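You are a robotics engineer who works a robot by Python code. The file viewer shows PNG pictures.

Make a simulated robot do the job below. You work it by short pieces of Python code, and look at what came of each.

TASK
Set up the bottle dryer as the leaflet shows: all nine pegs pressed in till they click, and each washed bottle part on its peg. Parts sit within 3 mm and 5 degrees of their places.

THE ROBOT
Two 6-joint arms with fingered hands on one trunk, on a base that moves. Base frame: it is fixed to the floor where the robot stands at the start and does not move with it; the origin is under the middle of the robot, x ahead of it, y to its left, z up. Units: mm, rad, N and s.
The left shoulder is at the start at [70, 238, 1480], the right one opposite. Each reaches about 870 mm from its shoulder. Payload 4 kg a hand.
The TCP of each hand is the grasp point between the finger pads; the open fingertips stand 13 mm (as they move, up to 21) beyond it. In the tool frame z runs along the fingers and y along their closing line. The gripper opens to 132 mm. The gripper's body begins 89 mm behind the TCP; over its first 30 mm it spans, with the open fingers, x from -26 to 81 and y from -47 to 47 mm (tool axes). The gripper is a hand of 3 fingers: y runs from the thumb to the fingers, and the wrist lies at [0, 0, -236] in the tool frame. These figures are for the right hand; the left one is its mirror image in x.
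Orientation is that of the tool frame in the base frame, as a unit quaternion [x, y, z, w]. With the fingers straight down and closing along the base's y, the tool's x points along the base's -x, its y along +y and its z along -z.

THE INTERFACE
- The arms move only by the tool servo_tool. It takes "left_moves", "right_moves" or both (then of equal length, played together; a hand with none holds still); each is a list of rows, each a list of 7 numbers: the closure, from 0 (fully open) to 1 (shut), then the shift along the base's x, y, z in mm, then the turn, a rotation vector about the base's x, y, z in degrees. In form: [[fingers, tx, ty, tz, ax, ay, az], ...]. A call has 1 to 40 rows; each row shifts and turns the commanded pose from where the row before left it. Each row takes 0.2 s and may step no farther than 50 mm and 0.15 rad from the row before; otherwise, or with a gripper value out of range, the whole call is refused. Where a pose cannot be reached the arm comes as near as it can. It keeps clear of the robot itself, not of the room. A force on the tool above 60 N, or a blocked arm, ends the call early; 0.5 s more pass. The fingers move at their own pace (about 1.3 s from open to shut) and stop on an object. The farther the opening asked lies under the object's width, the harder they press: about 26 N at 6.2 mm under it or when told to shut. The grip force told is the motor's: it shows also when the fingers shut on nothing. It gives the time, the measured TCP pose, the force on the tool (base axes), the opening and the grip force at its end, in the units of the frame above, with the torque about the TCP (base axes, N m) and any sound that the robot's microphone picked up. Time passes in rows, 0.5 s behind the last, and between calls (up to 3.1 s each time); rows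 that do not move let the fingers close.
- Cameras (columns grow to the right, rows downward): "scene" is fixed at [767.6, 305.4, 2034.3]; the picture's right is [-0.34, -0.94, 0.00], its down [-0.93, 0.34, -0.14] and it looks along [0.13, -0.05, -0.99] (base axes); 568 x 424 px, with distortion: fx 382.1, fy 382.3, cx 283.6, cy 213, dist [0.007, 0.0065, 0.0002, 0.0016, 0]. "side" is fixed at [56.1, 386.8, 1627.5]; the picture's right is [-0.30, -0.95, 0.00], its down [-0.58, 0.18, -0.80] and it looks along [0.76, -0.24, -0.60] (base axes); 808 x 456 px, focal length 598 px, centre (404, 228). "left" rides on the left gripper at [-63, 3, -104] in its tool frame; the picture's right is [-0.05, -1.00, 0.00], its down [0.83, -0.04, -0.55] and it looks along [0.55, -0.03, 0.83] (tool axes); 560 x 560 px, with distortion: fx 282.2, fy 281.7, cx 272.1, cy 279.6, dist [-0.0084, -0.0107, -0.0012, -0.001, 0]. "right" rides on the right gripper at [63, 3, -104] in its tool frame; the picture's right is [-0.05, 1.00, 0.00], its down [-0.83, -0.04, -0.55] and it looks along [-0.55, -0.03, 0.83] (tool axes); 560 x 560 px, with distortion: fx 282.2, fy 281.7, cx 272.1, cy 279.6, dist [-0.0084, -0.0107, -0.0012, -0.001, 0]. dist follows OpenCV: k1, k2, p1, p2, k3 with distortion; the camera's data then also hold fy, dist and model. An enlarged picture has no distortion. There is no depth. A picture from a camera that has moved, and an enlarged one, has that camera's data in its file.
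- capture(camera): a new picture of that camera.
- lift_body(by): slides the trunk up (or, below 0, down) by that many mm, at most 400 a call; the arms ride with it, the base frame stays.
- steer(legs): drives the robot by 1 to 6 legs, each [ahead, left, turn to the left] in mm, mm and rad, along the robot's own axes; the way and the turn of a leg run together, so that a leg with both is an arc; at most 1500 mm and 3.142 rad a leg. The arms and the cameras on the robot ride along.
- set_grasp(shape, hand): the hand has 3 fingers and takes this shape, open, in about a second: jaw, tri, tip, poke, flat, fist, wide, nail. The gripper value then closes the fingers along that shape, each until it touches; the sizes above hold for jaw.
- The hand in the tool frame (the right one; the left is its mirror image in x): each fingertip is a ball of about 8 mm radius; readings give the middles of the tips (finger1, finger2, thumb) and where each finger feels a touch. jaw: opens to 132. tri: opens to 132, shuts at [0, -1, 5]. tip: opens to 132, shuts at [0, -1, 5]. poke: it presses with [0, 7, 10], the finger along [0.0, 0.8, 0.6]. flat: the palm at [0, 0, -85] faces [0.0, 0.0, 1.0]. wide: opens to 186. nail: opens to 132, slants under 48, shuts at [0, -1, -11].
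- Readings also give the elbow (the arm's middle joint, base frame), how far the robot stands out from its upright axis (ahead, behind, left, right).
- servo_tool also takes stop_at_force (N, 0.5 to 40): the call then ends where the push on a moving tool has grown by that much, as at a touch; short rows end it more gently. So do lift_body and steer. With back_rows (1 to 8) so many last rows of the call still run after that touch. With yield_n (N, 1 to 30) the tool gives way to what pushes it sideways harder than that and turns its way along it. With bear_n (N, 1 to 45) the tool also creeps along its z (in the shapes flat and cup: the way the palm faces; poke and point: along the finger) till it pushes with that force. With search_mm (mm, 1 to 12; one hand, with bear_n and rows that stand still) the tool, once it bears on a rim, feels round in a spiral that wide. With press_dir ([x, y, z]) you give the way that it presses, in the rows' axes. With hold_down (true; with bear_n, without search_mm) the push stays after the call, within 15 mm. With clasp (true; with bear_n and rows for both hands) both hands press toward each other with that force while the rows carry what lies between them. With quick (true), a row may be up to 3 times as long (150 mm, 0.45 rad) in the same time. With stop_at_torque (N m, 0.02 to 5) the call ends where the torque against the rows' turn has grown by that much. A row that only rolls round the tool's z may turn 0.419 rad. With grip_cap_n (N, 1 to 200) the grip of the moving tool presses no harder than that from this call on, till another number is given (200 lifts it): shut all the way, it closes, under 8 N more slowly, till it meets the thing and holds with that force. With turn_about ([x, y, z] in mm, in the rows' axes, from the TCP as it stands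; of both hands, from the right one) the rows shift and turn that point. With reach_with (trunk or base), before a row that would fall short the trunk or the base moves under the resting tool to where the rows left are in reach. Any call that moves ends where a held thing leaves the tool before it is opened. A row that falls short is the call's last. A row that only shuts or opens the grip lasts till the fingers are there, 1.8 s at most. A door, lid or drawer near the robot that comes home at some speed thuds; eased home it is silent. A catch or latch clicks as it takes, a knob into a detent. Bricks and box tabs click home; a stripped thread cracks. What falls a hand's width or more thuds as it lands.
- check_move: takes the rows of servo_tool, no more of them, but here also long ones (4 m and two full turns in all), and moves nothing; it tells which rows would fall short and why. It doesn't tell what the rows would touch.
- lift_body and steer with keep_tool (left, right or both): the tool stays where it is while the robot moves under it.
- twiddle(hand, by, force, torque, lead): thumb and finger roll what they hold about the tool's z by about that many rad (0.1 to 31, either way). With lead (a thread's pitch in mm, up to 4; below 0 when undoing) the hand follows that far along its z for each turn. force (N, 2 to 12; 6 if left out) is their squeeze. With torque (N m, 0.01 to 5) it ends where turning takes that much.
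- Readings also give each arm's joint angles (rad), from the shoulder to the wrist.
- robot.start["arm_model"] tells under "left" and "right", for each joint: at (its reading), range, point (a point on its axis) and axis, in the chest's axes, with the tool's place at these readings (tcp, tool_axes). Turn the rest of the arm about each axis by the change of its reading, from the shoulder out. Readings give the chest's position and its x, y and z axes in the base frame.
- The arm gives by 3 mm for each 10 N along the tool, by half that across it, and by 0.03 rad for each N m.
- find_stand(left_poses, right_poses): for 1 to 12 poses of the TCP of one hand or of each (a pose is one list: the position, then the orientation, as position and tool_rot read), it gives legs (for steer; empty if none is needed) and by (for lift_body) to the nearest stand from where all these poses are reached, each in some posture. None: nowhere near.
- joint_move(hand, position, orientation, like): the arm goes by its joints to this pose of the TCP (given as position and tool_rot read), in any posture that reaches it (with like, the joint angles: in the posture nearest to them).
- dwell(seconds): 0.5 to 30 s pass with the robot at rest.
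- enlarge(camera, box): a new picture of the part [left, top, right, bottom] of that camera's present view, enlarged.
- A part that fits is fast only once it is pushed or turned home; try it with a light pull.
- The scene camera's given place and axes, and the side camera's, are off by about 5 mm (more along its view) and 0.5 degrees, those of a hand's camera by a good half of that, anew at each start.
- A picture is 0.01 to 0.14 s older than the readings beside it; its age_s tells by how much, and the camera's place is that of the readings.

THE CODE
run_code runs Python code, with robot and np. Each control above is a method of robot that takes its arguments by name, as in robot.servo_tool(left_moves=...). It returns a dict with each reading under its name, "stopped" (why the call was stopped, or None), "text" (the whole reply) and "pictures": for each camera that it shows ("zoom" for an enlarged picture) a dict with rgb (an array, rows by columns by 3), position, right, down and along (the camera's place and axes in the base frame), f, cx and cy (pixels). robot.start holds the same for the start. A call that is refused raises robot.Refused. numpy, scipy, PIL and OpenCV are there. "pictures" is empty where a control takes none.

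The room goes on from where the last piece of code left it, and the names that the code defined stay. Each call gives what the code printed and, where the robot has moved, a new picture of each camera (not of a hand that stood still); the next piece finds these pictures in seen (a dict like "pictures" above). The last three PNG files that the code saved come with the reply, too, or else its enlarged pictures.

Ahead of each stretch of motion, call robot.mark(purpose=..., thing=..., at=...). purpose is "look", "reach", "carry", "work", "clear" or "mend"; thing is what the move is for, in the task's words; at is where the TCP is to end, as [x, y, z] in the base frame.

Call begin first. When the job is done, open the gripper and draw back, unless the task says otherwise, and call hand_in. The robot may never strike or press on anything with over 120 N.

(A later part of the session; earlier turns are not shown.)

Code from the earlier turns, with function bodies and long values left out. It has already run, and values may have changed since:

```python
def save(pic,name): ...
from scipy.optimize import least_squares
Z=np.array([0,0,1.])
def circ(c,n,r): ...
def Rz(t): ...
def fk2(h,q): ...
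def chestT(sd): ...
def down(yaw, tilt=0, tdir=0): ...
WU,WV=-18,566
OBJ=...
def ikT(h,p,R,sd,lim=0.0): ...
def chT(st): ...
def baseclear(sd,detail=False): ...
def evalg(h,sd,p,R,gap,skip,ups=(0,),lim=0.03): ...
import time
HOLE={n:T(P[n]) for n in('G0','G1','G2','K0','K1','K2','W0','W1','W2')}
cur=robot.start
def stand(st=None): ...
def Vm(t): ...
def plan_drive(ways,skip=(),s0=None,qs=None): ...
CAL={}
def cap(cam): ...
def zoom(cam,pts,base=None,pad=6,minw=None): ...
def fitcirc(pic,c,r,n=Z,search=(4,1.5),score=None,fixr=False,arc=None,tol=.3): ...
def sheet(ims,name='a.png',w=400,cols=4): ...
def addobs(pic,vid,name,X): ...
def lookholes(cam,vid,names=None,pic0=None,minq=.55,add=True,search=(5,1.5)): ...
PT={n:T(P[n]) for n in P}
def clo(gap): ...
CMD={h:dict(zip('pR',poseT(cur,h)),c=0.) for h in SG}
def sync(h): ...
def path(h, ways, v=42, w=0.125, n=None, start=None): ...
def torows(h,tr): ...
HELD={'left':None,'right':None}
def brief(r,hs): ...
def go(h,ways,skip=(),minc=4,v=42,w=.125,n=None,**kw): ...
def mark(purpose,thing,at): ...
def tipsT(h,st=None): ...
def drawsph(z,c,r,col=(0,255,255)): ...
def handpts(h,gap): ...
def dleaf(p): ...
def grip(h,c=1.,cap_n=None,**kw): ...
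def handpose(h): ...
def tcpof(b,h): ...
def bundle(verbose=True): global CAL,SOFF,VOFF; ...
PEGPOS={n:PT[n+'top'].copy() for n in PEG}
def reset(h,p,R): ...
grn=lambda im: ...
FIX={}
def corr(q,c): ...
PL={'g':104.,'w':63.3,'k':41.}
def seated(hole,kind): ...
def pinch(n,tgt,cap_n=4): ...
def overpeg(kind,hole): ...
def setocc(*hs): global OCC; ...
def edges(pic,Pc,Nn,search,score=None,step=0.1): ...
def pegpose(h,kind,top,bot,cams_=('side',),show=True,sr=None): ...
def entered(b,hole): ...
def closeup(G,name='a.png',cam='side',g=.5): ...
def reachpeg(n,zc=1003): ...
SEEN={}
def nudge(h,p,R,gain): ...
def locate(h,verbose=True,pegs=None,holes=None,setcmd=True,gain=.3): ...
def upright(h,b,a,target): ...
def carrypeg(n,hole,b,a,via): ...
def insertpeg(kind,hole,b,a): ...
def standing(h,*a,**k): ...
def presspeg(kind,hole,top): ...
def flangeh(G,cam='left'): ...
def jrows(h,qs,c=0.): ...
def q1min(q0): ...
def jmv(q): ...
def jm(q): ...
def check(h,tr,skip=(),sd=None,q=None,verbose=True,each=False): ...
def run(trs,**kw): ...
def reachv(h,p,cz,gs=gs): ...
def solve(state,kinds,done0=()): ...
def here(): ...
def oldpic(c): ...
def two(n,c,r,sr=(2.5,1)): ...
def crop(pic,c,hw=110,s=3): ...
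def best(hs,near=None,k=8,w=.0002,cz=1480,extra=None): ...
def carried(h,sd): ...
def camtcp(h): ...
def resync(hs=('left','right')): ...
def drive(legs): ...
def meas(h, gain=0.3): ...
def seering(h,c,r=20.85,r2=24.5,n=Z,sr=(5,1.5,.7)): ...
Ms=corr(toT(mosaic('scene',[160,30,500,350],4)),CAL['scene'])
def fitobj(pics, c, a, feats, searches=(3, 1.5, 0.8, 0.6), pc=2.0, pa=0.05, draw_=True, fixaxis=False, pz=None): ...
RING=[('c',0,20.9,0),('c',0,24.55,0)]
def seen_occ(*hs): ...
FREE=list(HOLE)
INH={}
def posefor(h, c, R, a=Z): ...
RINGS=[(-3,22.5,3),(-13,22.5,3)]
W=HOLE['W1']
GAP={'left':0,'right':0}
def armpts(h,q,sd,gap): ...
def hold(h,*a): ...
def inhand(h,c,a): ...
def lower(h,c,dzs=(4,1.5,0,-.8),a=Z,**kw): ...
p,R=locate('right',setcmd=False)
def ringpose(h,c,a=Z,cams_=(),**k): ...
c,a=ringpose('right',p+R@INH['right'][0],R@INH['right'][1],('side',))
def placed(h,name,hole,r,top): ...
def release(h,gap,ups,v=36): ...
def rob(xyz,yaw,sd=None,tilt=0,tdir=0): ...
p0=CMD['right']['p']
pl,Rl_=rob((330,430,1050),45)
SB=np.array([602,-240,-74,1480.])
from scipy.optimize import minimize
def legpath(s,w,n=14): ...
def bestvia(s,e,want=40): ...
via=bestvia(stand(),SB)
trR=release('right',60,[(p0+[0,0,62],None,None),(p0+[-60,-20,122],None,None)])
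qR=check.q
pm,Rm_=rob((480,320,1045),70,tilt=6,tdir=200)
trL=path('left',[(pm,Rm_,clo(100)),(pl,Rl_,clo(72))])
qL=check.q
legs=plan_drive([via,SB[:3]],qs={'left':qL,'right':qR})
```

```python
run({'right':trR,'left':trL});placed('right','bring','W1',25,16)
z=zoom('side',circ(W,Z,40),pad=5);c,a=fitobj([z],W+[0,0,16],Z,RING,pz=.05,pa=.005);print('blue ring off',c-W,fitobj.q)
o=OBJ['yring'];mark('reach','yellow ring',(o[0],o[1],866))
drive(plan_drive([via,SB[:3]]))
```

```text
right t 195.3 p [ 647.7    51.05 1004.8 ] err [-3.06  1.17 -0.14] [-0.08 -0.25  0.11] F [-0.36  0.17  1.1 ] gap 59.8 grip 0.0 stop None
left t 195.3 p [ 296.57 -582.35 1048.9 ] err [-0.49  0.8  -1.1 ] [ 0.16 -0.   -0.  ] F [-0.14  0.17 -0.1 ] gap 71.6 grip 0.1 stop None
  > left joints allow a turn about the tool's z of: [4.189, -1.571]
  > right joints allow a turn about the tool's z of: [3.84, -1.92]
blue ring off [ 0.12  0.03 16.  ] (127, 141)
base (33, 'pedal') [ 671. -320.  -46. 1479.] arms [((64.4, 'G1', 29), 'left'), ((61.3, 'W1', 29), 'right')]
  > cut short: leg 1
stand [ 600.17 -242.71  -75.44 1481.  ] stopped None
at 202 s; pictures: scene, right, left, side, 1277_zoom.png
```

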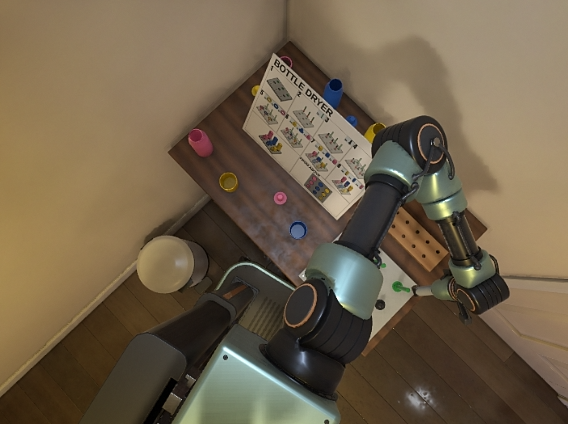

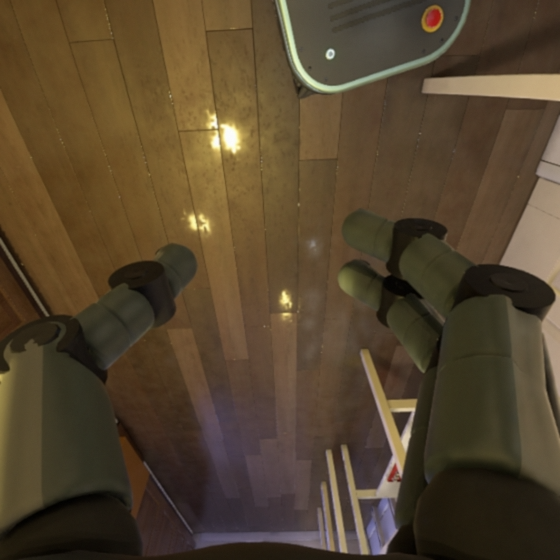

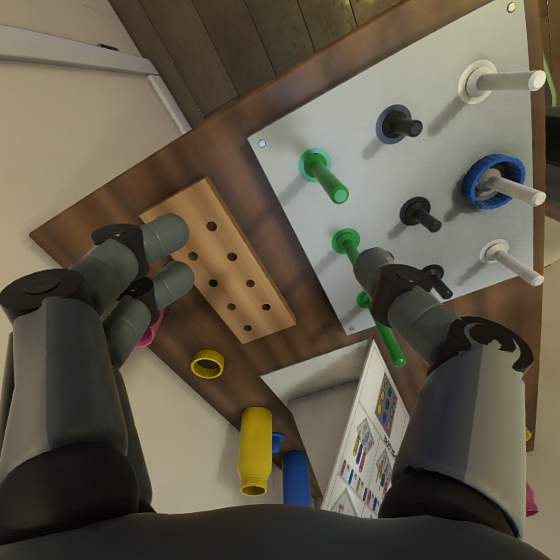

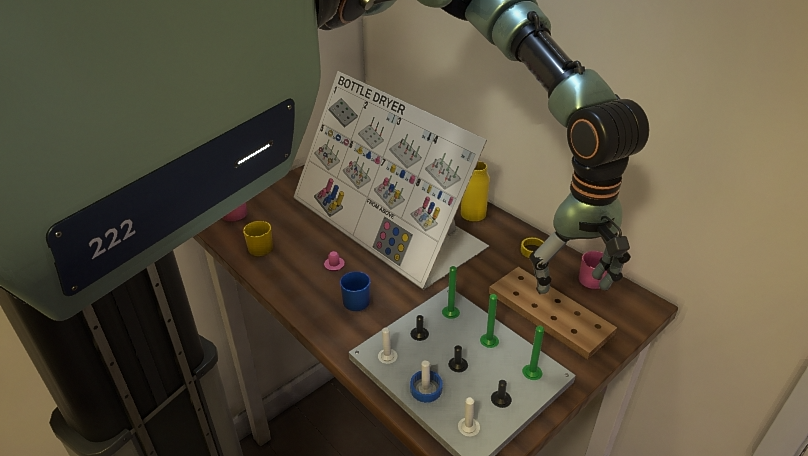

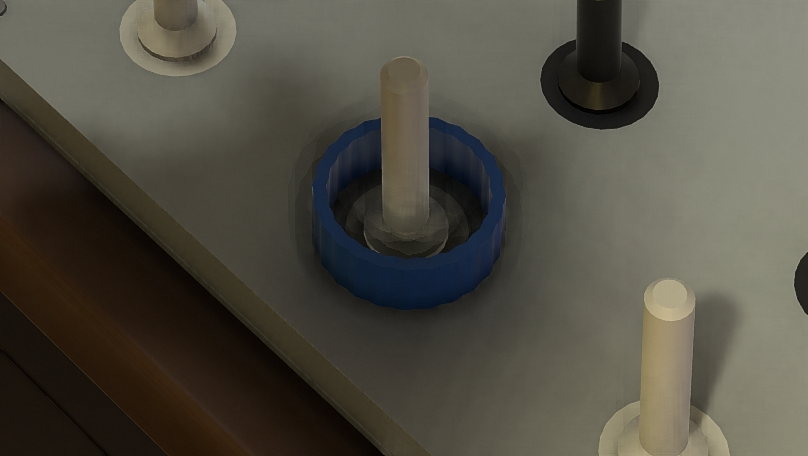

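```python
print([l for l in cur['text'].split('\n') if not l.startswith(('left_','right_'))])
FREE.remove('W1');FIX.clear()
setocc('left');lookholes('left','left2',names=FREE,minq=.6);setocc()
bundle()
p,R=locate('left',gain=.3)
ims=[]
tp=np.array(cur['left_fingertips'])@R.T+p
for t in tp:
    z=zoom('left',t);z['ov']=(255*(z['ov']/255)**.7).astype(np.uint8);drawsph(z,t,8);ims.append(z['ov'])
sheet(ims,w=450,cols=3)
setocc('left')
for n in HOLE:
    L=PL[n[0].lower()];G=HOLE[n];zs=[zoom(c,[G,G+[0,0,L]],pad=8) for c in('left','side')]
    c,a=fitobj([z for z in zs if z is not None],G+[0,0,L],Z,[('c',0,4,0),('s',-L+12,6,-3,6)],searches=(2.5,1,.6),pc=1.5,pa=.03)
    print(n,'top off',c-G-[0,0,L],'tilt',np.degrees(a[:2]),fitobj.q);PEGPOS[n]=G+[0,0,L];PT[n+'top']=c
setocc()
```

```text
['time: 202.2', 'trunk travel left (down, up): [-926.0, 14.0]', 'robot x, y, heading: [578.6, 505.8, -2.456]', 'stands out: [402.0, 266.0, 622.0, 461.0]', 'chest position: [575.7, 502.2, 1481.0]', 'chest axes: [[-0.773, -0.6344, -0.0009], [0.6344, -0.773, 0.0012], [-0.0015, 0.0004, 1.0]]', 'cut short: leg 1']
left G1 [-2.79  0.05] 15.88 0.88
left G2 [-2.75 -0.1 ] 15.88 0.86
left K1 [-3. -0.] 15.89 0.87
left K2 [-2.89 -0.07] 15.88 0.88
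left W0 [-3.42  0.  ] 15.95 0.88
left W2 [-2.98 -0.09] 15.89 0.88
rms 0.39
scene [-0.15 -0.18  0.3 ] [-0.53  0.05 -0.39] sd [2.5  2.6  1.97] [0.13 0.12 0.08]
side [-0.42 -1.67  7.18] [-0.08  0.13  0.09] sd [1.43 1.62 1.59] [0.08 0.08 0.06]
left [ 0.02  0.6  -0.72] [ 0.03 -0.   -0.17] sd [0.49 0.52 1.12] [0.09 0.09 0.09]
right [2.18 0.56 7.9 ] [-0.28 -0.11  0.18] sd [0.51 0.53 1.14] [0.1  0.09 0.09]
G0 [618.97 217.06 869.01] [0.52 0.46 1.12]
G2 [798.76 217.36 869.02] [0.52 0.51 1.12]
W0 [619.24  69.25 869.04] [0.51 0.48 1.11]
W2 [798.99  69.53 868.98] [0.51 0.52 1.12]
g0top [644.29 379.98 972.78] [0.78 0.67 1.15]
k2top [791.41 340.03 909.84] [0.7  0.65 1.18]
locate ['G1', 'G2', 'K0', 'K1', 'K2', 'W0', 'W2'] read [ 812.08  255.5  1049.16] seen [ 812.94  255.6  1048.96] cmd [ 813.3   254.79 1049.83] rms 0.72
G0 top off [-0.3  -1.15  0.76] tilt [-0.36 -0.51] (183, 200)
G1 top off [-1.24 -1.9  -0.25] tilt [-0.53 -0.73] (133, 158)
G2 top off [ 0.04 -2.27 -0.92] tilt [-0.18 -0.55] (158, 191)
K0 top off [ 0.01 -0.34  0.56] tilt [ 0.12 -0.34] (100, 110)
K1 top off [-1.08 -1.97  1.09] tilt [ 0.11 -0.73] (110, 130)
K2 top off [-0.2  -2.31  1.47] tilt [ 0.54 -1.26] (129, 153)
W0 top off [ 0.   -2.53  0.93] tilt [-0.03 -1.93] (195, 206)
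W1 top off [-0.42 -2.53  0.83] tilt [-0.27 -1.94] (185, 195)
W2 top off [-0.2  -0.98 -0.7 ] tilt [0.12 0.22] (103, 150)
at 202 s; pictures: a.png
```

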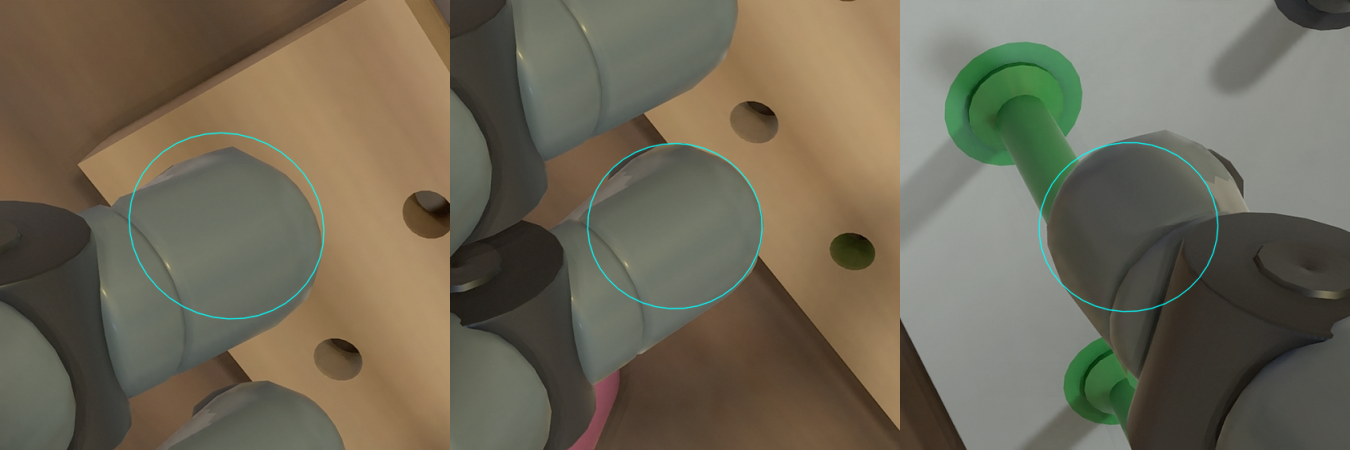

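```python
Mq=dict(Ms);Mq['position'],Rm=Ms['raw'];Mq['right'],Mq['down'],Mq['along']=Rm.T;Mq=corr(Mq,CAL['scene']);Mq['cam']='scene';Mq['ov']=Mq['rgb'].copy()
for n in HOLE:
    L=PL[n[0].lower()];G=HOLE[n];zs=zoom('side',[G,G+[0,0,L]],pad=8);zl_=zoom('left',[G,G+[0,0,L]],pad=8);out=[]
    for pic in(Mq,zs,zl_):
        if pic is None: out.append(None);continue
        f=fitcirc(pic,G+[0,0,2],10.95,search=(1.8,.8),fixr=True);out.append((f[0]-G)[:2].round(1) if f and f[2]>.5 else None)
    f=fitcirc(Mq,G+[0,-1,L-2],6,search=(2.5,.8),fixr=True)
    print(n,'flange',*out,'| top(scene)',(f[0]-G)[:2],round(f[2],2))
sheet([crop(Mq,HOLE[n]+[0,0,30],45,5) for n in('W0','W1','W2','K1')],w=400)
```

```text
G0 flange [-0.3 -0.3] [ 0.1 -0.2] None | top(scene) [-0.39 -1.  ] 0.89
G1 flange [-0.6 -0.9] [-0.  -0.3] [-0.1 -0.4] | top(scene) [-0.54 -3.02] 0.82
G2 flange None [ 0.1 -0.4] [ 0.1 -0.3] | top(scene) [ 0.86 -3.86] 0.74
K0 flange [-0.1 -0.1] [ 0.2 -0.3] None | top(scene) [ 1.81 -1.79] 0.58
K1 flange [-0.5 -0.3] [-0.3 -0.3] [-0.5 -0.5] | top(scene) [ 2.38 -1.54] 0.45
K2 flange [-0.9 -0.7] [-0.  -0.5] [ 0.1 -0.1] | top(scene) [-0.07 -2.38] 0.62
W0 flange [-0.5 -0.2] [-0.1 -0.3] [-0.5 -0.5] | top(scene) [-0.04 -2.25] 0.89
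W1 flange [-0.7 -0.4] [-0.2 -0.3] [-0.1 -0.1] | top(scene) [-0.38 -2.39] 0.85
W2 flange [-0.5 -0.4] [-0.2 -0.4] [-0.4 -0.7] | top(scene) [-0.88 -2.95] 0.89
at 202 s; pictures: a.png
```

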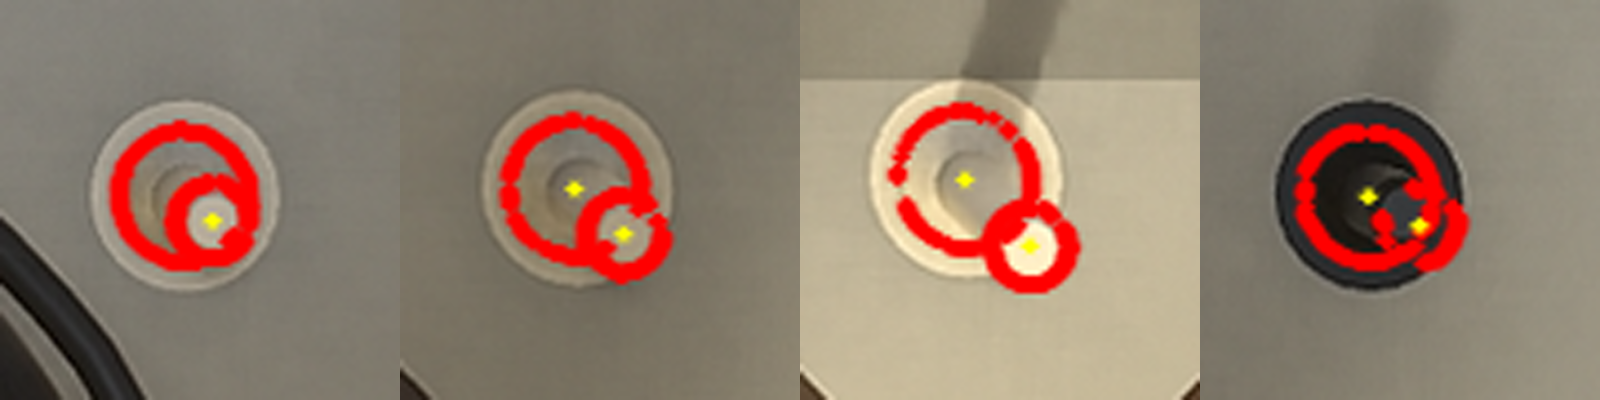

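```python
PEGPOS={}
o=OBJ['yring'];Ry_=down(55)
tr=path('left',[((700,390,1010),down(56),None),((612,470,930),Ry_,None),((o[0]-.7,o[1],893),Ry_,None)]);c_,j=check('left',tr,('yring',));assert c_>10 and j>0
run({'left':tr},grip_cap_n=10)
p,R=meas('left');c,a=ringpose('left',[o[0],o[1],866.8],Z,(),searches=(5,2,.8,.6),pa=.01);print(c-p)
```

```text
left row 0 out of reach [ 800.71  271.63 1048.4 ]
left row 1 out of reach [ 779.56  298.85 1044.02]
left row 2 out of reach [ 754.8   329.2  1035.75]
left row 3 out of reach [ 730.15  357.66 1025.04]
left row 4 out of reach [ 705.63  384.18 1012.89]
left row 5 out of reach [680.28 409.68 998.39]
left row 6 out of reach [653.72 434.77 978.31]
left row 7 out of reach [629.14 456.43 953.8 ]
left 11 rows; clearance (22.8, 'bwall', 3, 10) joint margin (-9, 'reach', 7) max dq 1.19 q end [-0.54  1.08  0.    0.97  1.51 -0.86 -0.01]
Traceback (most recent call last):
  File "code91", line 4, in <module>
    tr=path('left',[((700,390,1010),down(56),None),((612,470,930),Ry_,None),((o[0]-.7,o[1],893),Ry_,None)]);c_,j=check('left',tr,('yring',));assert c_>10 and j>0
                                                                                                                                                    ^^^^^^^^^^^^^
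AssertionError
at 202 s; pictures: none, as the robot has not moved
```

```python
from scipy.sparse import lil_matrix
JI=[0,1,3,4,5,6]
def clearv(L,skip=()):
    p=L[:,:3];r=L[:,3]
    d=np.minimum(np.minimum(dleaf(p),p[:,0]-WU),WV-p[:,1])
    dt=np.sqrt(np.maximum(0,p[:,0]-880)**2+np.maximum(0,-p[:,1])**2+np.maximum(0,p[:,2]-869)**2)+np.minimum(0,p[:,2]-869)*(p[:,0]<880)*(p[:,1]>0)
    dt=np.where((p[:,0]<560)|(p[:,1]>420),dt+18,dt)
    Ob=np.array([v for k,v in OBJ.items() if k not in skip])
    dr=np.hypot(p[:,None,0]-Ob[:,0],p[:,None,1]-Ob[:,1])-Ob[:,2];dz=p[:,None,2]-Ob[:,3]
    do=(np.hypot(np.maximum(dr,0),np.maximum(dz,0))+np.minimum(0,np.maximum(dr,dz))).min(1)
    return np.minimum(np.minimum(d,dt),do)-r
def bodypts(h,q,sd,gap,f=None):
    L=armpts(h,q,sd,gap)
    if HELD[h] is not None and len(HELD[h]):
        f=f or fk2(h,q);cp,cR=chestT(sd) if len(sd)==4 else sd;Hh=HELD[h].copy();Hh[:,:3]=(Hh[:,:3]@f['R'].T+f['p'])@cR.T+cp;L=np.vstack([L,Hh])
    return L
def iknear(h,p,R,sd,q):
    qs=ikT(h,p,R,sd,-.05);assert qs,'no ik %s'%(p,);return min(qs,key=lambda a:np.abs(a-q).sum())
def optpath(h,s,e,gap,skip=(),sd=None,q=None,N=9,want=28,init=(),avoid=None,wrot=150):
    sd=chT(cur) if sd is None else sd;cp,cR=chestT(sd) if len(sd)==4 else sd;q=np.array(cur[h+'_joint angles']) if q is None else q
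    K=[iknear(h,*s,sd,q)]
    for w in list(init)+[e]: K.append(iknear(h,*w,sd,K[-1]))
    K=np.array(K);ps=[s[0]]+[w[0] for w in init]+[e[0]];t=np.r_[0,np.cumsum(np.linalg.norm(np.diff(np.array(ps,float),axis=0),axis=1)+100*np.abs(np.diff(K,axis=0)).max(1))]
    Q0=np.array([np.interp(np.linspace(0,t[-1],N+2),t,K[:,j]) for j in range(7)]).T
    def cl(q,f=None):
        L=bodypts(h,q,(cp,cR),gap,f);c=clearv(L,skip)
        if avoid is not None: c=np.minimum(c,(np.linalg.norm(L[:,None,:3]-avoid[None,:,:3],axis=2)-avoid[:,3]).min(1)-L[:,3]-15)
        return c
    ce=[cl(K[0]).min(),cl(K[-1]).min()];cache={}
    def node(q,i):
        key=(i,q.tobytes())
        if key not in cache:
            f=fk2(h,q);wl=min(want,max(ce[0],3)+8*i,max(ce[1],3)+8*(N+1-i));c=cl(q,f);m=np.r_[jmv(q)[JI]-.1,1.28-q[1],abs(q[5])-.3,q[3]-.35]
            cache[key]=(np.r_[f['p'],wrot*f['R'][:,2],.4*wrot*f['R'][:,1],50*q[JI]],np.r_[4*np.sqrt(np.sum(np.maximum(0,wl-c)**2)+1e-9),600*np.minimum(m,0)])
        return cache[key]
    def res(x):
        Q=Q0.copy();Q[1:-1][:,JI]=x.reshape(N,6);nd=[node(q,i) for i,q in enumerate(Q)];F=np.array([n[0] for n in nd])
        return np.r_[np.hstack([F[2:]-2*F[1:-1]+F[:-2],.45*(F[1:-1]-F[:-2]),np.array([n[1] for n in nd[1:-1]])]).ravel(),.45*(F[-1]-F[-2])]
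    x0=Q0[1:-1][:,JI].ravel();r0=res(x0);w_=(len(r0)-15)//N;Sp=lil_matrix((len(r0),6*N),dtype=int)
    for i in range(N): Sp[i*w_:(i+1)*w_,max(0,i-1)*6:min(N,i+2)*6]=1
    Sp[-15:,-6:]=1
    so=least_squares(res,x0,jac_sparsity=Sp,diff_step=None,x_scale=.1,max_nfev=60,ftol=1e-4)
    Q=Q0.copy();Q[1:-1][:,JI]=so.x.reshape(N,6);optpath.Q=Q;out=[]
    for q in Q[1:-1]: f=fk2(h,q);out.append((cp+cR@f['p'],cR@f['R'],None))
    return out
def withgap(ways,c0,c1,a=0.,b=1.):
    n=len(ways);return [(p,R,c0+(c1-c0)*float(np.clip(((i+1)/n-a)/(b-a),0,1))) for i,(p,R,_) in enumerate(ways)]
t0=time.time()
e=(np.array([o[0]-.7,o[1],915]),Ry_)
ws=optpath('left',(CMD['left']['p'],CMD['left']['R']),e,72,('yring',));print(time.time()-t0)
tr=path('left',ws+[(e[0],Ry_,None),(e[0]-[0,0,22],Ry_,None)]);c_,j=check('left',tr,('yring',),each=True)
```

```text
1.721092700958252
0 [ 804.  268. 1039.] [-0.49  1.28  0.    2.01  1.12 -1.27  1.22] (55.2, 'G2', 29)
1 [ 786.  291. 1021.] [-0.51  1.28  0.    1.92  1.14 -1.25  1.11] (55.4, 'G2', 29)
2 [ 765.  317. 1002.] [-0.54  1.28  0.    1.81  1.18 -1.21  0.99] (60.9, 'G1', 29)
3 [741. 344. 984.] [-0.58  1.28  0.    1.7   1.23 -1.16  0.86] (75.3, 'G1', 28)
4 [717. 370. 968.] [-0.61  1.28  0.    1.59  1.29 -1.09  0.72] (69.2, 'pcap', 9)
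5 [691. 396. 954.] [-0.65  1.28  0.    1.48  1.36 -1.02  0.58] (45.0, 'pcap', 9)
6 [664. 421. 941.] [-0.68  1.27  0.    1.37  1.43 -0.94  0.44] (30.6, 'pcap', 19)
7 [636. 447. 929.] [-0.7   1.24  0.    1.25  1.51 -0.88  0.28] (30.9, 'pcap', 19)
8 [604. 474. 919.] [-0.7   1.21  0.    1.11  1.63 -0.81  0.08] (27.8, 'bwall', 3)
9 [598. 480. 905.] [-0.61  1.13  0.    1.03  1.57 -0.84  0.02] (22.8, 'bwall', 3)
10 [598. 480. 893.] [-0.54  1.08  0.    0.97  1.51 -0.86 -0.01] (22.8, 'bwall', 3)
left 11 rows; clearance (22.8, 'bwall', 3, 9) joint margin (0.45, 'j0', 8) max dq 0.19 q end [-0.54  1.08  0.    0.97  1.51 -0.86 -0.01]
at 202 s; pictures: none, as the robot has not moved
```

```python
run({'left':tr},grip_cap_n=10)
p,R=meas('left');c,a=ringpose('left',[o[0],o[1],866.8],Z,(),searches=(5,2,.8,.6),pa=.01,pc=5);print(c-p)
```

```text
left t 205.4 p [597.88 479.57 895.3 ] err [0.08 0.07 2.3 ] [0.16 0.04 0.18] F [ 0.43 -0.75 -0.2 ] gap 71.6 grip 0.1 stop None
  > left joints allow a turn about the tool's z of: [2.967, -2.967]
ring top [598.62 479.49 868.28] tilt [-0.01  0.02] (149, 160)
[  0.37  -1.13 -27.11]
at 205 s; pictures: scene, left, side, a.png
```

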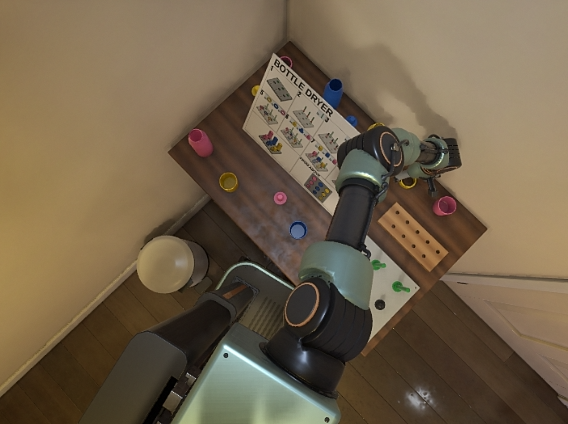

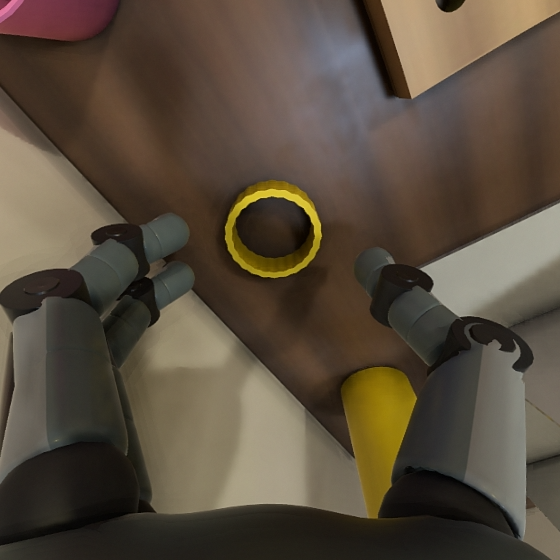

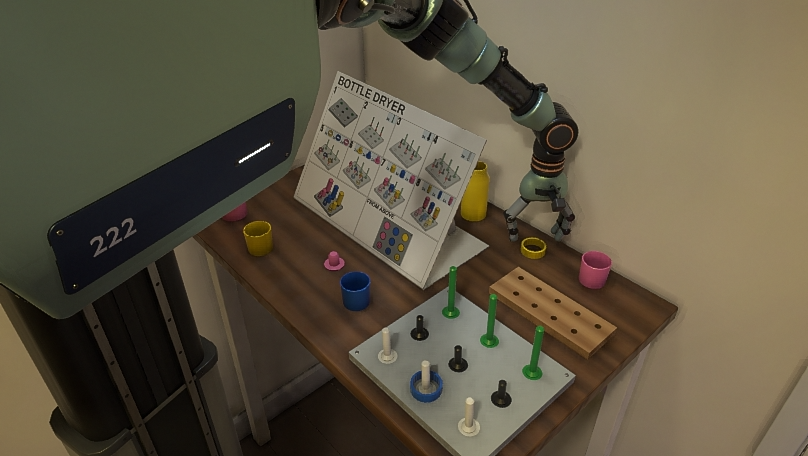

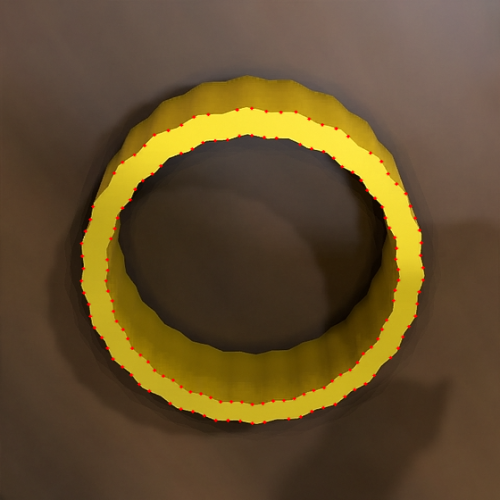

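```python
import inspect
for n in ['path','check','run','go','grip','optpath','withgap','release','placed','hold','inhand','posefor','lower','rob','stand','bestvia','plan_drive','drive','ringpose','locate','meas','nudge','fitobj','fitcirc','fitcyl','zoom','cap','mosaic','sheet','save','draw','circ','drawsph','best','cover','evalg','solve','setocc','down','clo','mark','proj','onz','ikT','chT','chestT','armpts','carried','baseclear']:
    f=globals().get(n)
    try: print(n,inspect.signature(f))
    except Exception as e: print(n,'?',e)
print(stand(),CMD['left']['p'],c,o if not isinstance(o,dict) else list(o))
print(OBJ)
print(RING,RINGS,FREE,HELD,INH)
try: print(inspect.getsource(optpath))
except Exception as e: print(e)
```

```text
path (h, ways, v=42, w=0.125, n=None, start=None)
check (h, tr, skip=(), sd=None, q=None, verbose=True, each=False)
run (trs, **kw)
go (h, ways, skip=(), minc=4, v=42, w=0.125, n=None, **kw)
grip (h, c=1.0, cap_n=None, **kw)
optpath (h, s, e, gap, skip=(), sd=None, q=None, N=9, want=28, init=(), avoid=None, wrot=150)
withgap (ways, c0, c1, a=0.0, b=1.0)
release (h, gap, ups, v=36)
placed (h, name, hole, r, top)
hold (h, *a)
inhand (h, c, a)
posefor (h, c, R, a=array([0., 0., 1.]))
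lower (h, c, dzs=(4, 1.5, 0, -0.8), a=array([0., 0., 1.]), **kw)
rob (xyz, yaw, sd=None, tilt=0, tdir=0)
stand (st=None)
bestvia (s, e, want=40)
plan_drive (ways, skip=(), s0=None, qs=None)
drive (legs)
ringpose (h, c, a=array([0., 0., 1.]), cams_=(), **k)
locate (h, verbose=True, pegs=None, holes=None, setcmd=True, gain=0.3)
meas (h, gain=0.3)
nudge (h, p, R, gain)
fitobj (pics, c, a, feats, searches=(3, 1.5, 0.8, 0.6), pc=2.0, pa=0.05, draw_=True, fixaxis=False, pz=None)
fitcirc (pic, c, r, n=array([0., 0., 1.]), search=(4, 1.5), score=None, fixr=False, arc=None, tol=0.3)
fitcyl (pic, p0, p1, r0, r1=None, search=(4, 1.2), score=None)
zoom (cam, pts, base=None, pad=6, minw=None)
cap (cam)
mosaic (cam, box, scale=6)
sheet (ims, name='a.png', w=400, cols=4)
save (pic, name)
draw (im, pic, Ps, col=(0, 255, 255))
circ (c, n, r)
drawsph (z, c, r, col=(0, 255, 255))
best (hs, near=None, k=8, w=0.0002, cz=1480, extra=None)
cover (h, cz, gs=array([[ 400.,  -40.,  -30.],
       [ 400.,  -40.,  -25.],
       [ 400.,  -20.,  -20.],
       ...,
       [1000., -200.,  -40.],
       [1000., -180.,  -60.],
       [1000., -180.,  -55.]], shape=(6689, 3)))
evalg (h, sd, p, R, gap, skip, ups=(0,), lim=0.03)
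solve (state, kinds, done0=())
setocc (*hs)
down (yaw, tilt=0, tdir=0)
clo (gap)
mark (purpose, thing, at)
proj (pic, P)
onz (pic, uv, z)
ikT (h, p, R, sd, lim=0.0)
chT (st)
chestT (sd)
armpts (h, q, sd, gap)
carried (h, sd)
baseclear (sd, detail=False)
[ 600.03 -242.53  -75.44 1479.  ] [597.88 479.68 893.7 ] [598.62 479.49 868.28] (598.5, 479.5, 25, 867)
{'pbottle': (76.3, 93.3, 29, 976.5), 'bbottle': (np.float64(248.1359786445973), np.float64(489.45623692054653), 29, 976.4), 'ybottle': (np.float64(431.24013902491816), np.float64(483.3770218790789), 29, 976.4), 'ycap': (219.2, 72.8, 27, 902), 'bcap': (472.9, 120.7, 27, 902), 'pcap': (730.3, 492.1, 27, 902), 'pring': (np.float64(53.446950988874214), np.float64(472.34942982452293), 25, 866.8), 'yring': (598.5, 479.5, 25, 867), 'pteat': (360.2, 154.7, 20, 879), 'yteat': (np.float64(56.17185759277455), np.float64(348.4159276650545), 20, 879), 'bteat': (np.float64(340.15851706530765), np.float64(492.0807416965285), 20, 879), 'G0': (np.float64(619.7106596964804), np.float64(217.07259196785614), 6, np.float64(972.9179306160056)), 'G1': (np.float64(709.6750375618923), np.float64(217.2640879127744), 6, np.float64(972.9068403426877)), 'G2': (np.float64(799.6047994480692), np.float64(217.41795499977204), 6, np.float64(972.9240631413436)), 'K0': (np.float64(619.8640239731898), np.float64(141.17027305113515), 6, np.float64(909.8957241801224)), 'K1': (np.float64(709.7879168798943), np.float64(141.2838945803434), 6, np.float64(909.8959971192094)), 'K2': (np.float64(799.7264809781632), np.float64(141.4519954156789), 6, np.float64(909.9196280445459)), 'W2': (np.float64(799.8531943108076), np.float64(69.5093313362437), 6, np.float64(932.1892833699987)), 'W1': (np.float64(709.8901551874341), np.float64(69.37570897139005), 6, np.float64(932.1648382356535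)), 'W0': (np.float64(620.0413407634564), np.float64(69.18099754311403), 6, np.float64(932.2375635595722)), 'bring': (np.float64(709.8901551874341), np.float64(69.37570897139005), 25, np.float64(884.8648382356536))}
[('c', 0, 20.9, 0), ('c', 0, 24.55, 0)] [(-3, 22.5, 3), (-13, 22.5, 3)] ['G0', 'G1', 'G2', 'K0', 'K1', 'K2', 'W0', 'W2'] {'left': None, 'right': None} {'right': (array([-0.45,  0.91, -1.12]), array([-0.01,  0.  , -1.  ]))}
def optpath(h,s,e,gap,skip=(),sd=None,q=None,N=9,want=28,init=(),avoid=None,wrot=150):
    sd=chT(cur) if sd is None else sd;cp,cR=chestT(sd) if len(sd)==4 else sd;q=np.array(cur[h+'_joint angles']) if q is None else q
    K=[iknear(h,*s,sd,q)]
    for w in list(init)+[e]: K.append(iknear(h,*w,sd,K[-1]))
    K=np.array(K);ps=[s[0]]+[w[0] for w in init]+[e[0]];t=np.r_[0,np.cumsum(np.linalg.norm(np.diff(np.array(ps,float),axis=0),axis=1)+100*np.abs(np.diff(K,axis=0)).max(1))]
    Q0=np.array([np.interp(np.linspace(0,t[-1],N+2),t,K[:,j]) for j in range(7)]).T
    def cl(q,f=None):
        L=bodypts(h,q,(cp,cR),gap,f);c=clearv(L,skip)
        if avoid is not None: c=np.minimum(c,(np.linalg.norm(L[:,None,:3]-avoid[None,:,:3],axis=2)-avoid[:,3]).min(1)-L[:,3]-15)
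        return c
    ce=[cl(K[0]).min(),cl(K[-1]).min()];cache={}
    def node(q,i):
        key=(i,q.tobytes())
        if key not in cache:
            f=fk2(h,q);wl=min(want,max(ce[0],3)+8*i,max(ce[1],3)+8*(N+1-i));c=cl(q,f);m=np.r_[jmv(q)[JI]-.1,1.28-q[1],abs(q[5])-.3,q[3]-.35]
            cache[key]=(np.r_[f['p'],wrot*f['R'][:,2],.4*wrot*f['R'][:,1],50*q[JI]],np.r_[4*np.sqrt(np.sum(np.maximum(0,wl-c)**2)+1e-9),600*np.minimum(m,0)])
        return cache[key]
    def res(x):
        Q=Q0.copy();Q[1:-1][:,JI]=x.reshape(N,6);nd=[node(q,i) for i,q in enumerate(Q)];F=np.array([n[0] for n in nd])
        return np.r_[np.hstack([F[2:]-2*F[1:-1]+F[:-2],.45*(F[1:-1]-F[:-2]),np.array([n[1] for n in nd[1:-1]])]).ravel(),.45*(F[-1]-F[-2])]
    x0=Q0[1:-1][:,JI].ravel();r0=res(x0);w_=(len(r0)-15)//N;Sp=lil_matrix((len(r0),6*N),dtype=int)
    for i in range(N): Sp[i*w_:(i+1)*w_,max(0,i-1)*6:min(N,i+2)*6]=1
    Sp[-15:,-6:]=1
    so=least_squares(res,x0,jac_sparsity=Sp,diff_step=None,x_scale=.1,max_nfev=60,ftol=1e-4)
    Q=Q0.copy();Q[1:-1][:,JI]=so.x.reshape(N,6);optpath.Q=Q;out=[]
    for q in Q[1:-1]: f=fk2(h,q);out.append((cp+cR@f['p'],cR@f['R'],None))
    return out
at 205 s; pictures: none, as the robot has not moved
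```

```python
print(CMD['left'],SEEN['left'])
save(cap('left'),'l.png');save(cap('scene'),'s.png')
```

```text
{'p': array([597.88, 479.68, 893.7 ]), 'R': array([[-0.82,  0.57, -0.  ],
       [ 0.57,  0.82,  0.  ],
       [ 0.  ,  0.  , -1.  ]]), 'c': 0.4545454545454546} (array([598.25, 480.63, 895.38]), array([[-0.82,  0.57,  0.  ],
       [ 0.57,  0.82,  0.  ],
       [-0.  ,  0.  , -1.  ]]))
at 205 s; pictures: l.png, s.png
```

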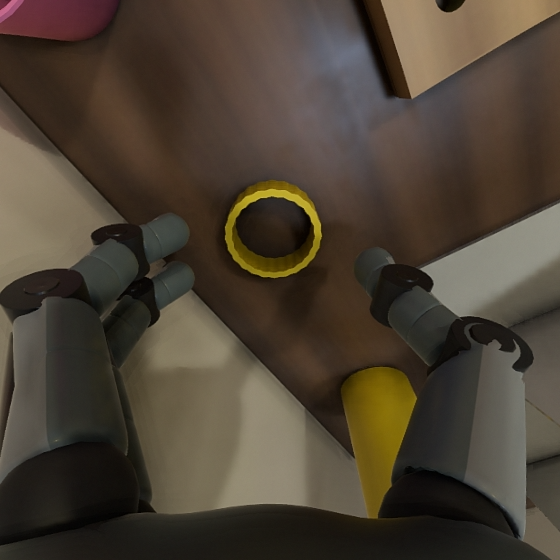

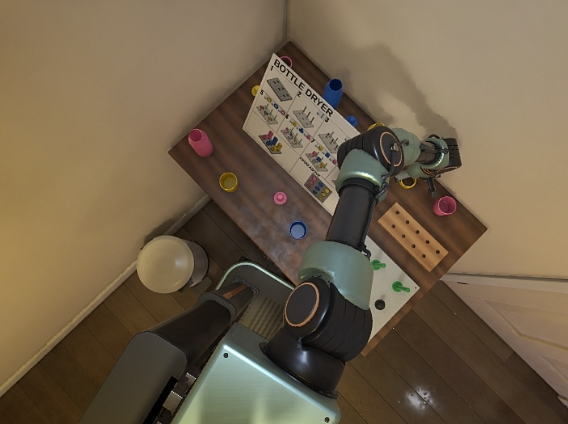

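```python
h='left'
c,a=ringpose(h,c)
tgt=np.r_[c[:2],866]-0.9*Ry_[:,1]
mark('reach','yellow ring',tgt)
go(h,[(tgt,Ry_,clo(66))],skip=('yring',),v=14)
meas(h)
c,a=ringpose(h,np.r_[c[:2],866.8])
print('c-p',(c-SEEN[h][0])@SEEN[h][1])
```

```text
ring top [598.64 479.47 868.34] tilt [-0.04  0.13] (149, 160)
left 4 rows; clearance (23.0, 'bwall', 3, 0) joint margin (0.61, 'j0', 0) max dq 0.05 q end [-0.41  0.99  0.    0.86  1.41 -0.89 -0.07]
left t 206.7 p [598.16 478.02 866.3 ] err [ 0.03 -0.72  0.3 ] [-0.26  0.01  0.18] F [-0.32  0.26 -0.5 ] gap 66.7 grip 0.0 stop None
  > left joints allow a turn about the tool's z of: [2.793, -2.967]
ring top [598.54 478.64 866.83] tilt [0.03 0.1 ] (147, 160)
c-p [-0.7   0.83 -1.35]
at 207 s; pictures: scene, left, side, a.png
```

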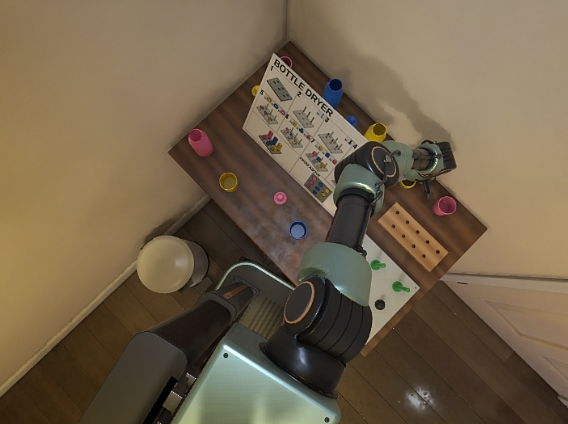

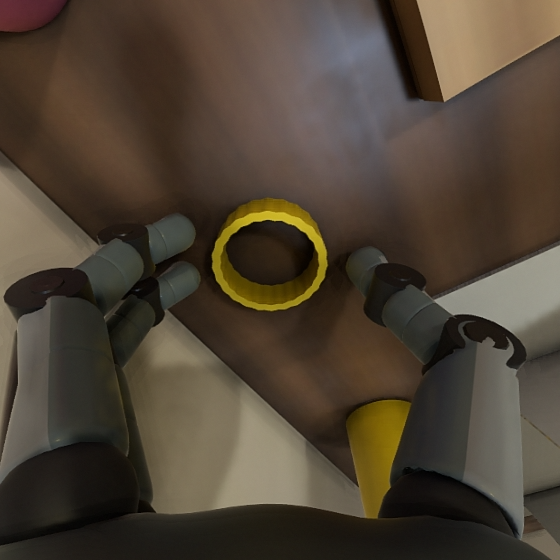

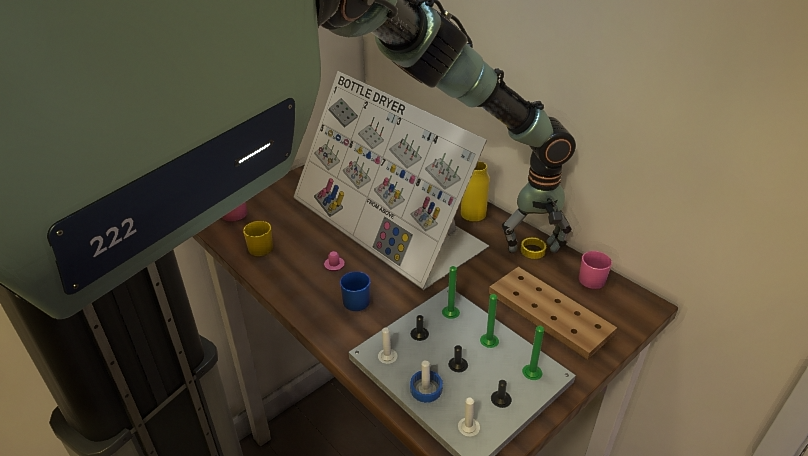

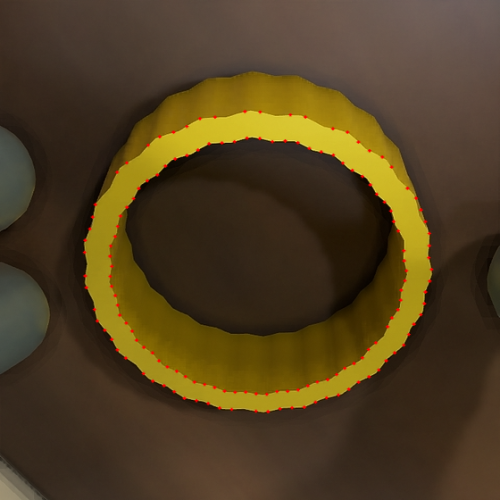

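```python
grip(h,1.,10)
meas(h)
c,a=ringpose(h,c)
hold(h,'yring',c,a,RINGS);print(INH[h])
W=np.r_[HOLE['W2'][:2],869.]
for yaw in(30,45,55,70,85,100):
    p1,R1=posefor(h,W+[0,0,24],down(yaw))
    print(yaw,[ (evalg(h,stand(),p1+[0,0,dz],R1,50,('W2',)),[jmv(q).min().round(2) for q in ikT(h,p1+[0,0,dz],R1,stand())]) for dz in(-8,80)])
```

```text
left t 208.3 p [598.15 478.24 866.5 ] err [ 0.12 -0.33  0.53] [-0.19  0.    0.14] F [ 0.31 -0.03  0.  ] gap 41.6 grip 10.2 stop None
  > left_touch: [[-9.3, 23.2, 4.7], [8.8, 22.8, 4.7], [-1.3, -22.7, 4.8]]
  > left joints allow a turn about the tool's z of: [2.793, -2.967]
  tips [[-12.2, 30.4, 4.8], [11.7, 28.6, 5.4], [0.2, -30.1, 4.0]]
ring top [598.15 479.15 866.83] tilt [-0.08  0.11] (141, 154)
(array([-0.23,  0.86, -1.14]), array([ 0., -0., -1.]))
30 [(np.float64(24.58896892189918), [np.float64(0.19)]), (np.float64(57.33344807316057), [np.float64(0.22)])]
45 [(np.float64(22.062905678619792), [np.float64(0.19)]), (np.float64(59.19368224265979), [np.float64(0.22)])]
55 [(np.float64(15.310807943182816), [np.float64(0.19)]), (np.float64(57.44153223242576), [np.float64(0.22)])]
70 [(np.float64(8.704219460352697), [np.float64(0.19)]), (np.float64(56.56451290285021), [np.float64(0.22)])]
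85 [(np.float64(10.043954480308276), [np.float64(0.19)]), (np.float64(57.85624494675626), [np.float64(0.22)])]
100 [(np.float64(8.41063003391205), [np.float64(0.19)]), (np.float64(57.0334874848612), [np.float64(0.22)])]
at 208 s; pictures: scene, left, side, a.png
```

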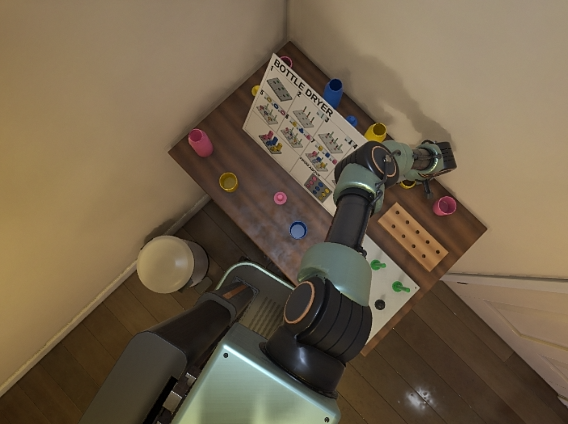

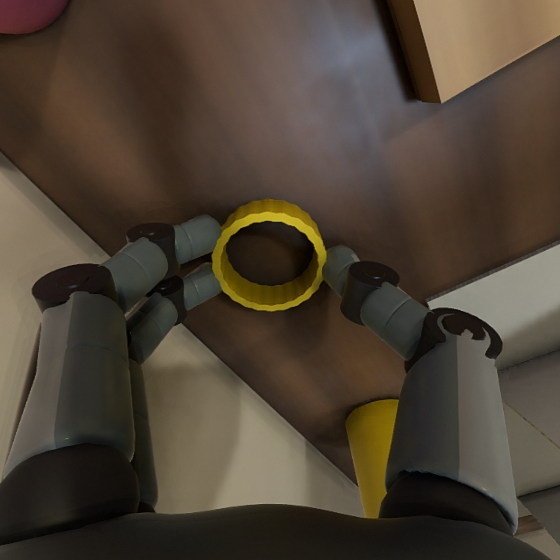

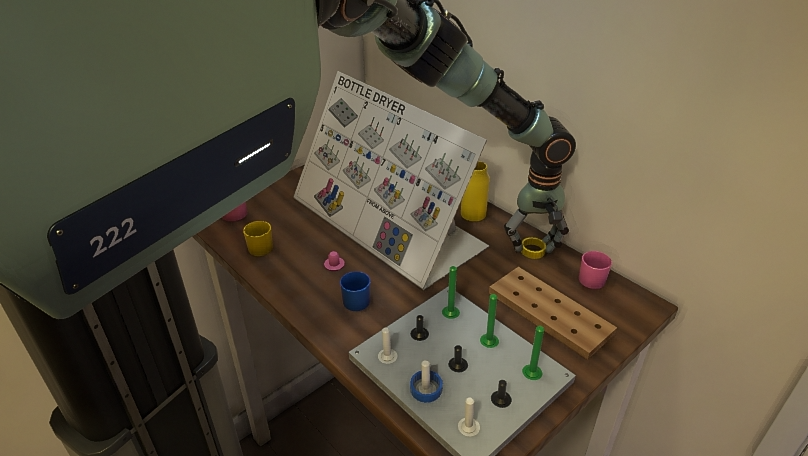

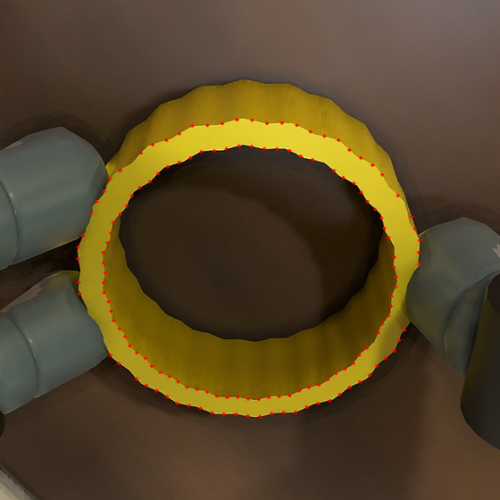

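```python
p1,R1=posefor(h,W+[0,0,24],down(45))
s0=(CMD[h]['p']+[0,0,30],CMD[h]['R'])
e0=(np.r_[p1[:2],968],R1)
via=optpath(h,s0,e0,44,skip=(),N=7,want=24,init=[(np.array([680,280,1015.]),down(50))])
ways=[(s0[0],s0[1],None)]+via+[(e0[0],R1,None),(np.r_[p1[:2],935],R1,None),(p1,R1,None)]
tr=path(h,ways,v=42)
check(h,tr,skip=('W2',),each=True)
```

```text
Traceback (most recent call last):
  File "code100", line 4, in <module>
    via=optpath(h,s0,e0,44,skip=(),N=7,want=24,init=[(np.array([680,280,1015.]),down(50))])
  File "code92", line 23, in optpath
    for w in list(init)+[e]: K.append(iknear(h,*w,sd,K[-1]))
                                      ~~~~~~^^^^^^^^^^^^^^^
  File "code92", line 19, in iknear
    qs=ikT(h,p,R,sd,-.05);assert qs,'no ik %s'%(p,);return min(qs,key=lambda a:np.abs(a-q).sum())
                                 ^^
AssertionError: no ik [ 680.  280. 1015.]
at 208 s; pictures: none, as the robot has not moved
```

```python
via=optpath(h,s0,e0,44,skip=(),N=7,want=24)
ways=[(s0[0],s0[1],None)]+via+[(e0[0],R1,None),(np.r_[p1[:2],935],R1,None),(p1,R1,None)]
tr=path(h,ways,v=42)
check(h,tr,skip=('W2',),each=True)
print([np.degrees(np.arccos(-s['R'][2,2])).round() for s in tr])
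```

```text
0 [598. 479. 888.] [-0.53  1.07  0.    0.98  1.49 -0.86  0.  ] (4.9, 'table', 61)
1 [604. 470. 906.] [-0.65  1.16  0.    1.1   1.54 -0.84  0.08] (22.8, 'table', 57)
2 [627. 435. 918.] [-0.68  1.21  0.    1.28  1.42 -0.93  0.2 ] (33.0, 'table', 57)
3 [646. 405. 933.] [-0.7   1.25  0.    1.42  1.35 -1.    0.3 ] (46.5, 'table', 57)
4 [665. 374. 949.] [-0.7   1.28  0.    1.56  1.29 -1.08  0.38] (61.0, 'table', 57)
5 [682. 342. 964.] [-0.67  1.28  0.    1.68  1.22 -1.19  0.46] (75.7, 'table', 57)
6 [698. 310. 978.] [-0.63  1.26  0.    1.8   1.16 -1.29  0.53] (62.4, 'G1', 96)
7 [714. 277. 992.] [-0.57  1.19  0.    1.91  1.08 -1.42  0.58] (29.2, 'G1', 96)
8 [ 729.  243. 1002.] [-0.51  1.08  0.    2.01  0.98 -1.55  0.64] (18.2, 'G1', 95)
9 [ 743.  207. 1005.] [-0.46  0.91  0.    2.1   0.84 -1.68  0.66] (21.5, 'G2', 19)
10 [ 758.  171. 1001.] [-0.43  0.72  0.    2.16  0.67 -1.77  0.67] (24.3, 'G2', 9)
11 [772. 136. 992.] [-0.42  0.5   0.    2.19  0.47 -1.81  0.65] (42.3, 'G2', 8)
12 [787.  97. 981.] [-0.44  0.25  0.    2.21  0.23 -1.81  0.61] (57.3, 'K2', 9)
13 [798.  69. 967.] [-0.46  0.06  0.    2.2   0.05 -1.74  0.57] (56.2, 'K2', 9)
14 [798.  69. 927.] [-0.46  0.05  0.    2.07  0.04 -1.62  0.55] (32.0, 'K2', 9)
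15 [798.  69. 902.] [-0.45  0.04  0.    1.99  0.04 -1.54  0.55] (18.7, 'table', 55)
16 [798.  69. 892.] [-0.45  0.04  0.    1.95  0.04 -1.51  0.55] (9.0, 'table', 55)
left 17 rows; clearance (4.9, 'table', 61, 0) joint margin (0.18, 'j1', 14) max dq 0.25 q end [-0.45  0.04  0.    1.95  0.04 -1.51  0.55]
[np.float64(0.0), np.float64(1.0), np.float64(6.0), np.float64(10.0), np.float64(12.0), np.float64(14.0), np.float64(15.0), np.float64(15.0), np.float64(15.0), np.float64(13.0), np.float64(10.0), np.float64(6.0), np.float64(3.0), np.float64(0.0), np.float64(0.0), np.float64(0.0), np.float64(0.0)]
at 208 s; pictures: none, as the robot has not moved
```

```python
mark('carry','yellow ring',p1-[0,0,8])
run({h:tr})
setocc(h)
locate(h,gain=.4)
ct,at=INH[h];c,a=ringpose(h,SEEN[h][0]+SEEN[h][1]@ct,SEEN[h][1]@at)
inhand(h,c,a);print(INH[h],c-W)
```

```text
left t 212.9 p [797.67  68.3  890.9 ] err [-0.55 -0.79 -0.96] [ 0.01 -0.16 -0.12] F [ 0.31  0.19 -0.1 ] gap 41.6 grip 9.8 stop None
  > left_touch: [[-10.9, 24.2, 5.8], [10.1, 23.1, 5.2], [-0.8, -22.8, 4.1]]
  > left joints allow a turn about the tool's z of: [3.491, -2.443]
locate ['G0', 'G1', 'K0', 'K1'] read [795.29  67.96 890.12] seen [796.57  68.28 890.52] cmd [798.22  69.09 891.86] rms 0.44
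ring top [797.69  68.6  891.55] tilt [0.01 0.07] (114, 131)
(array([-0.56,  1.02, -1.03]), array([ 0.,  0., -1.])) [-1.31 -0.93 22.55]
at 213 s; pictures: scene, left, side, a.png
```

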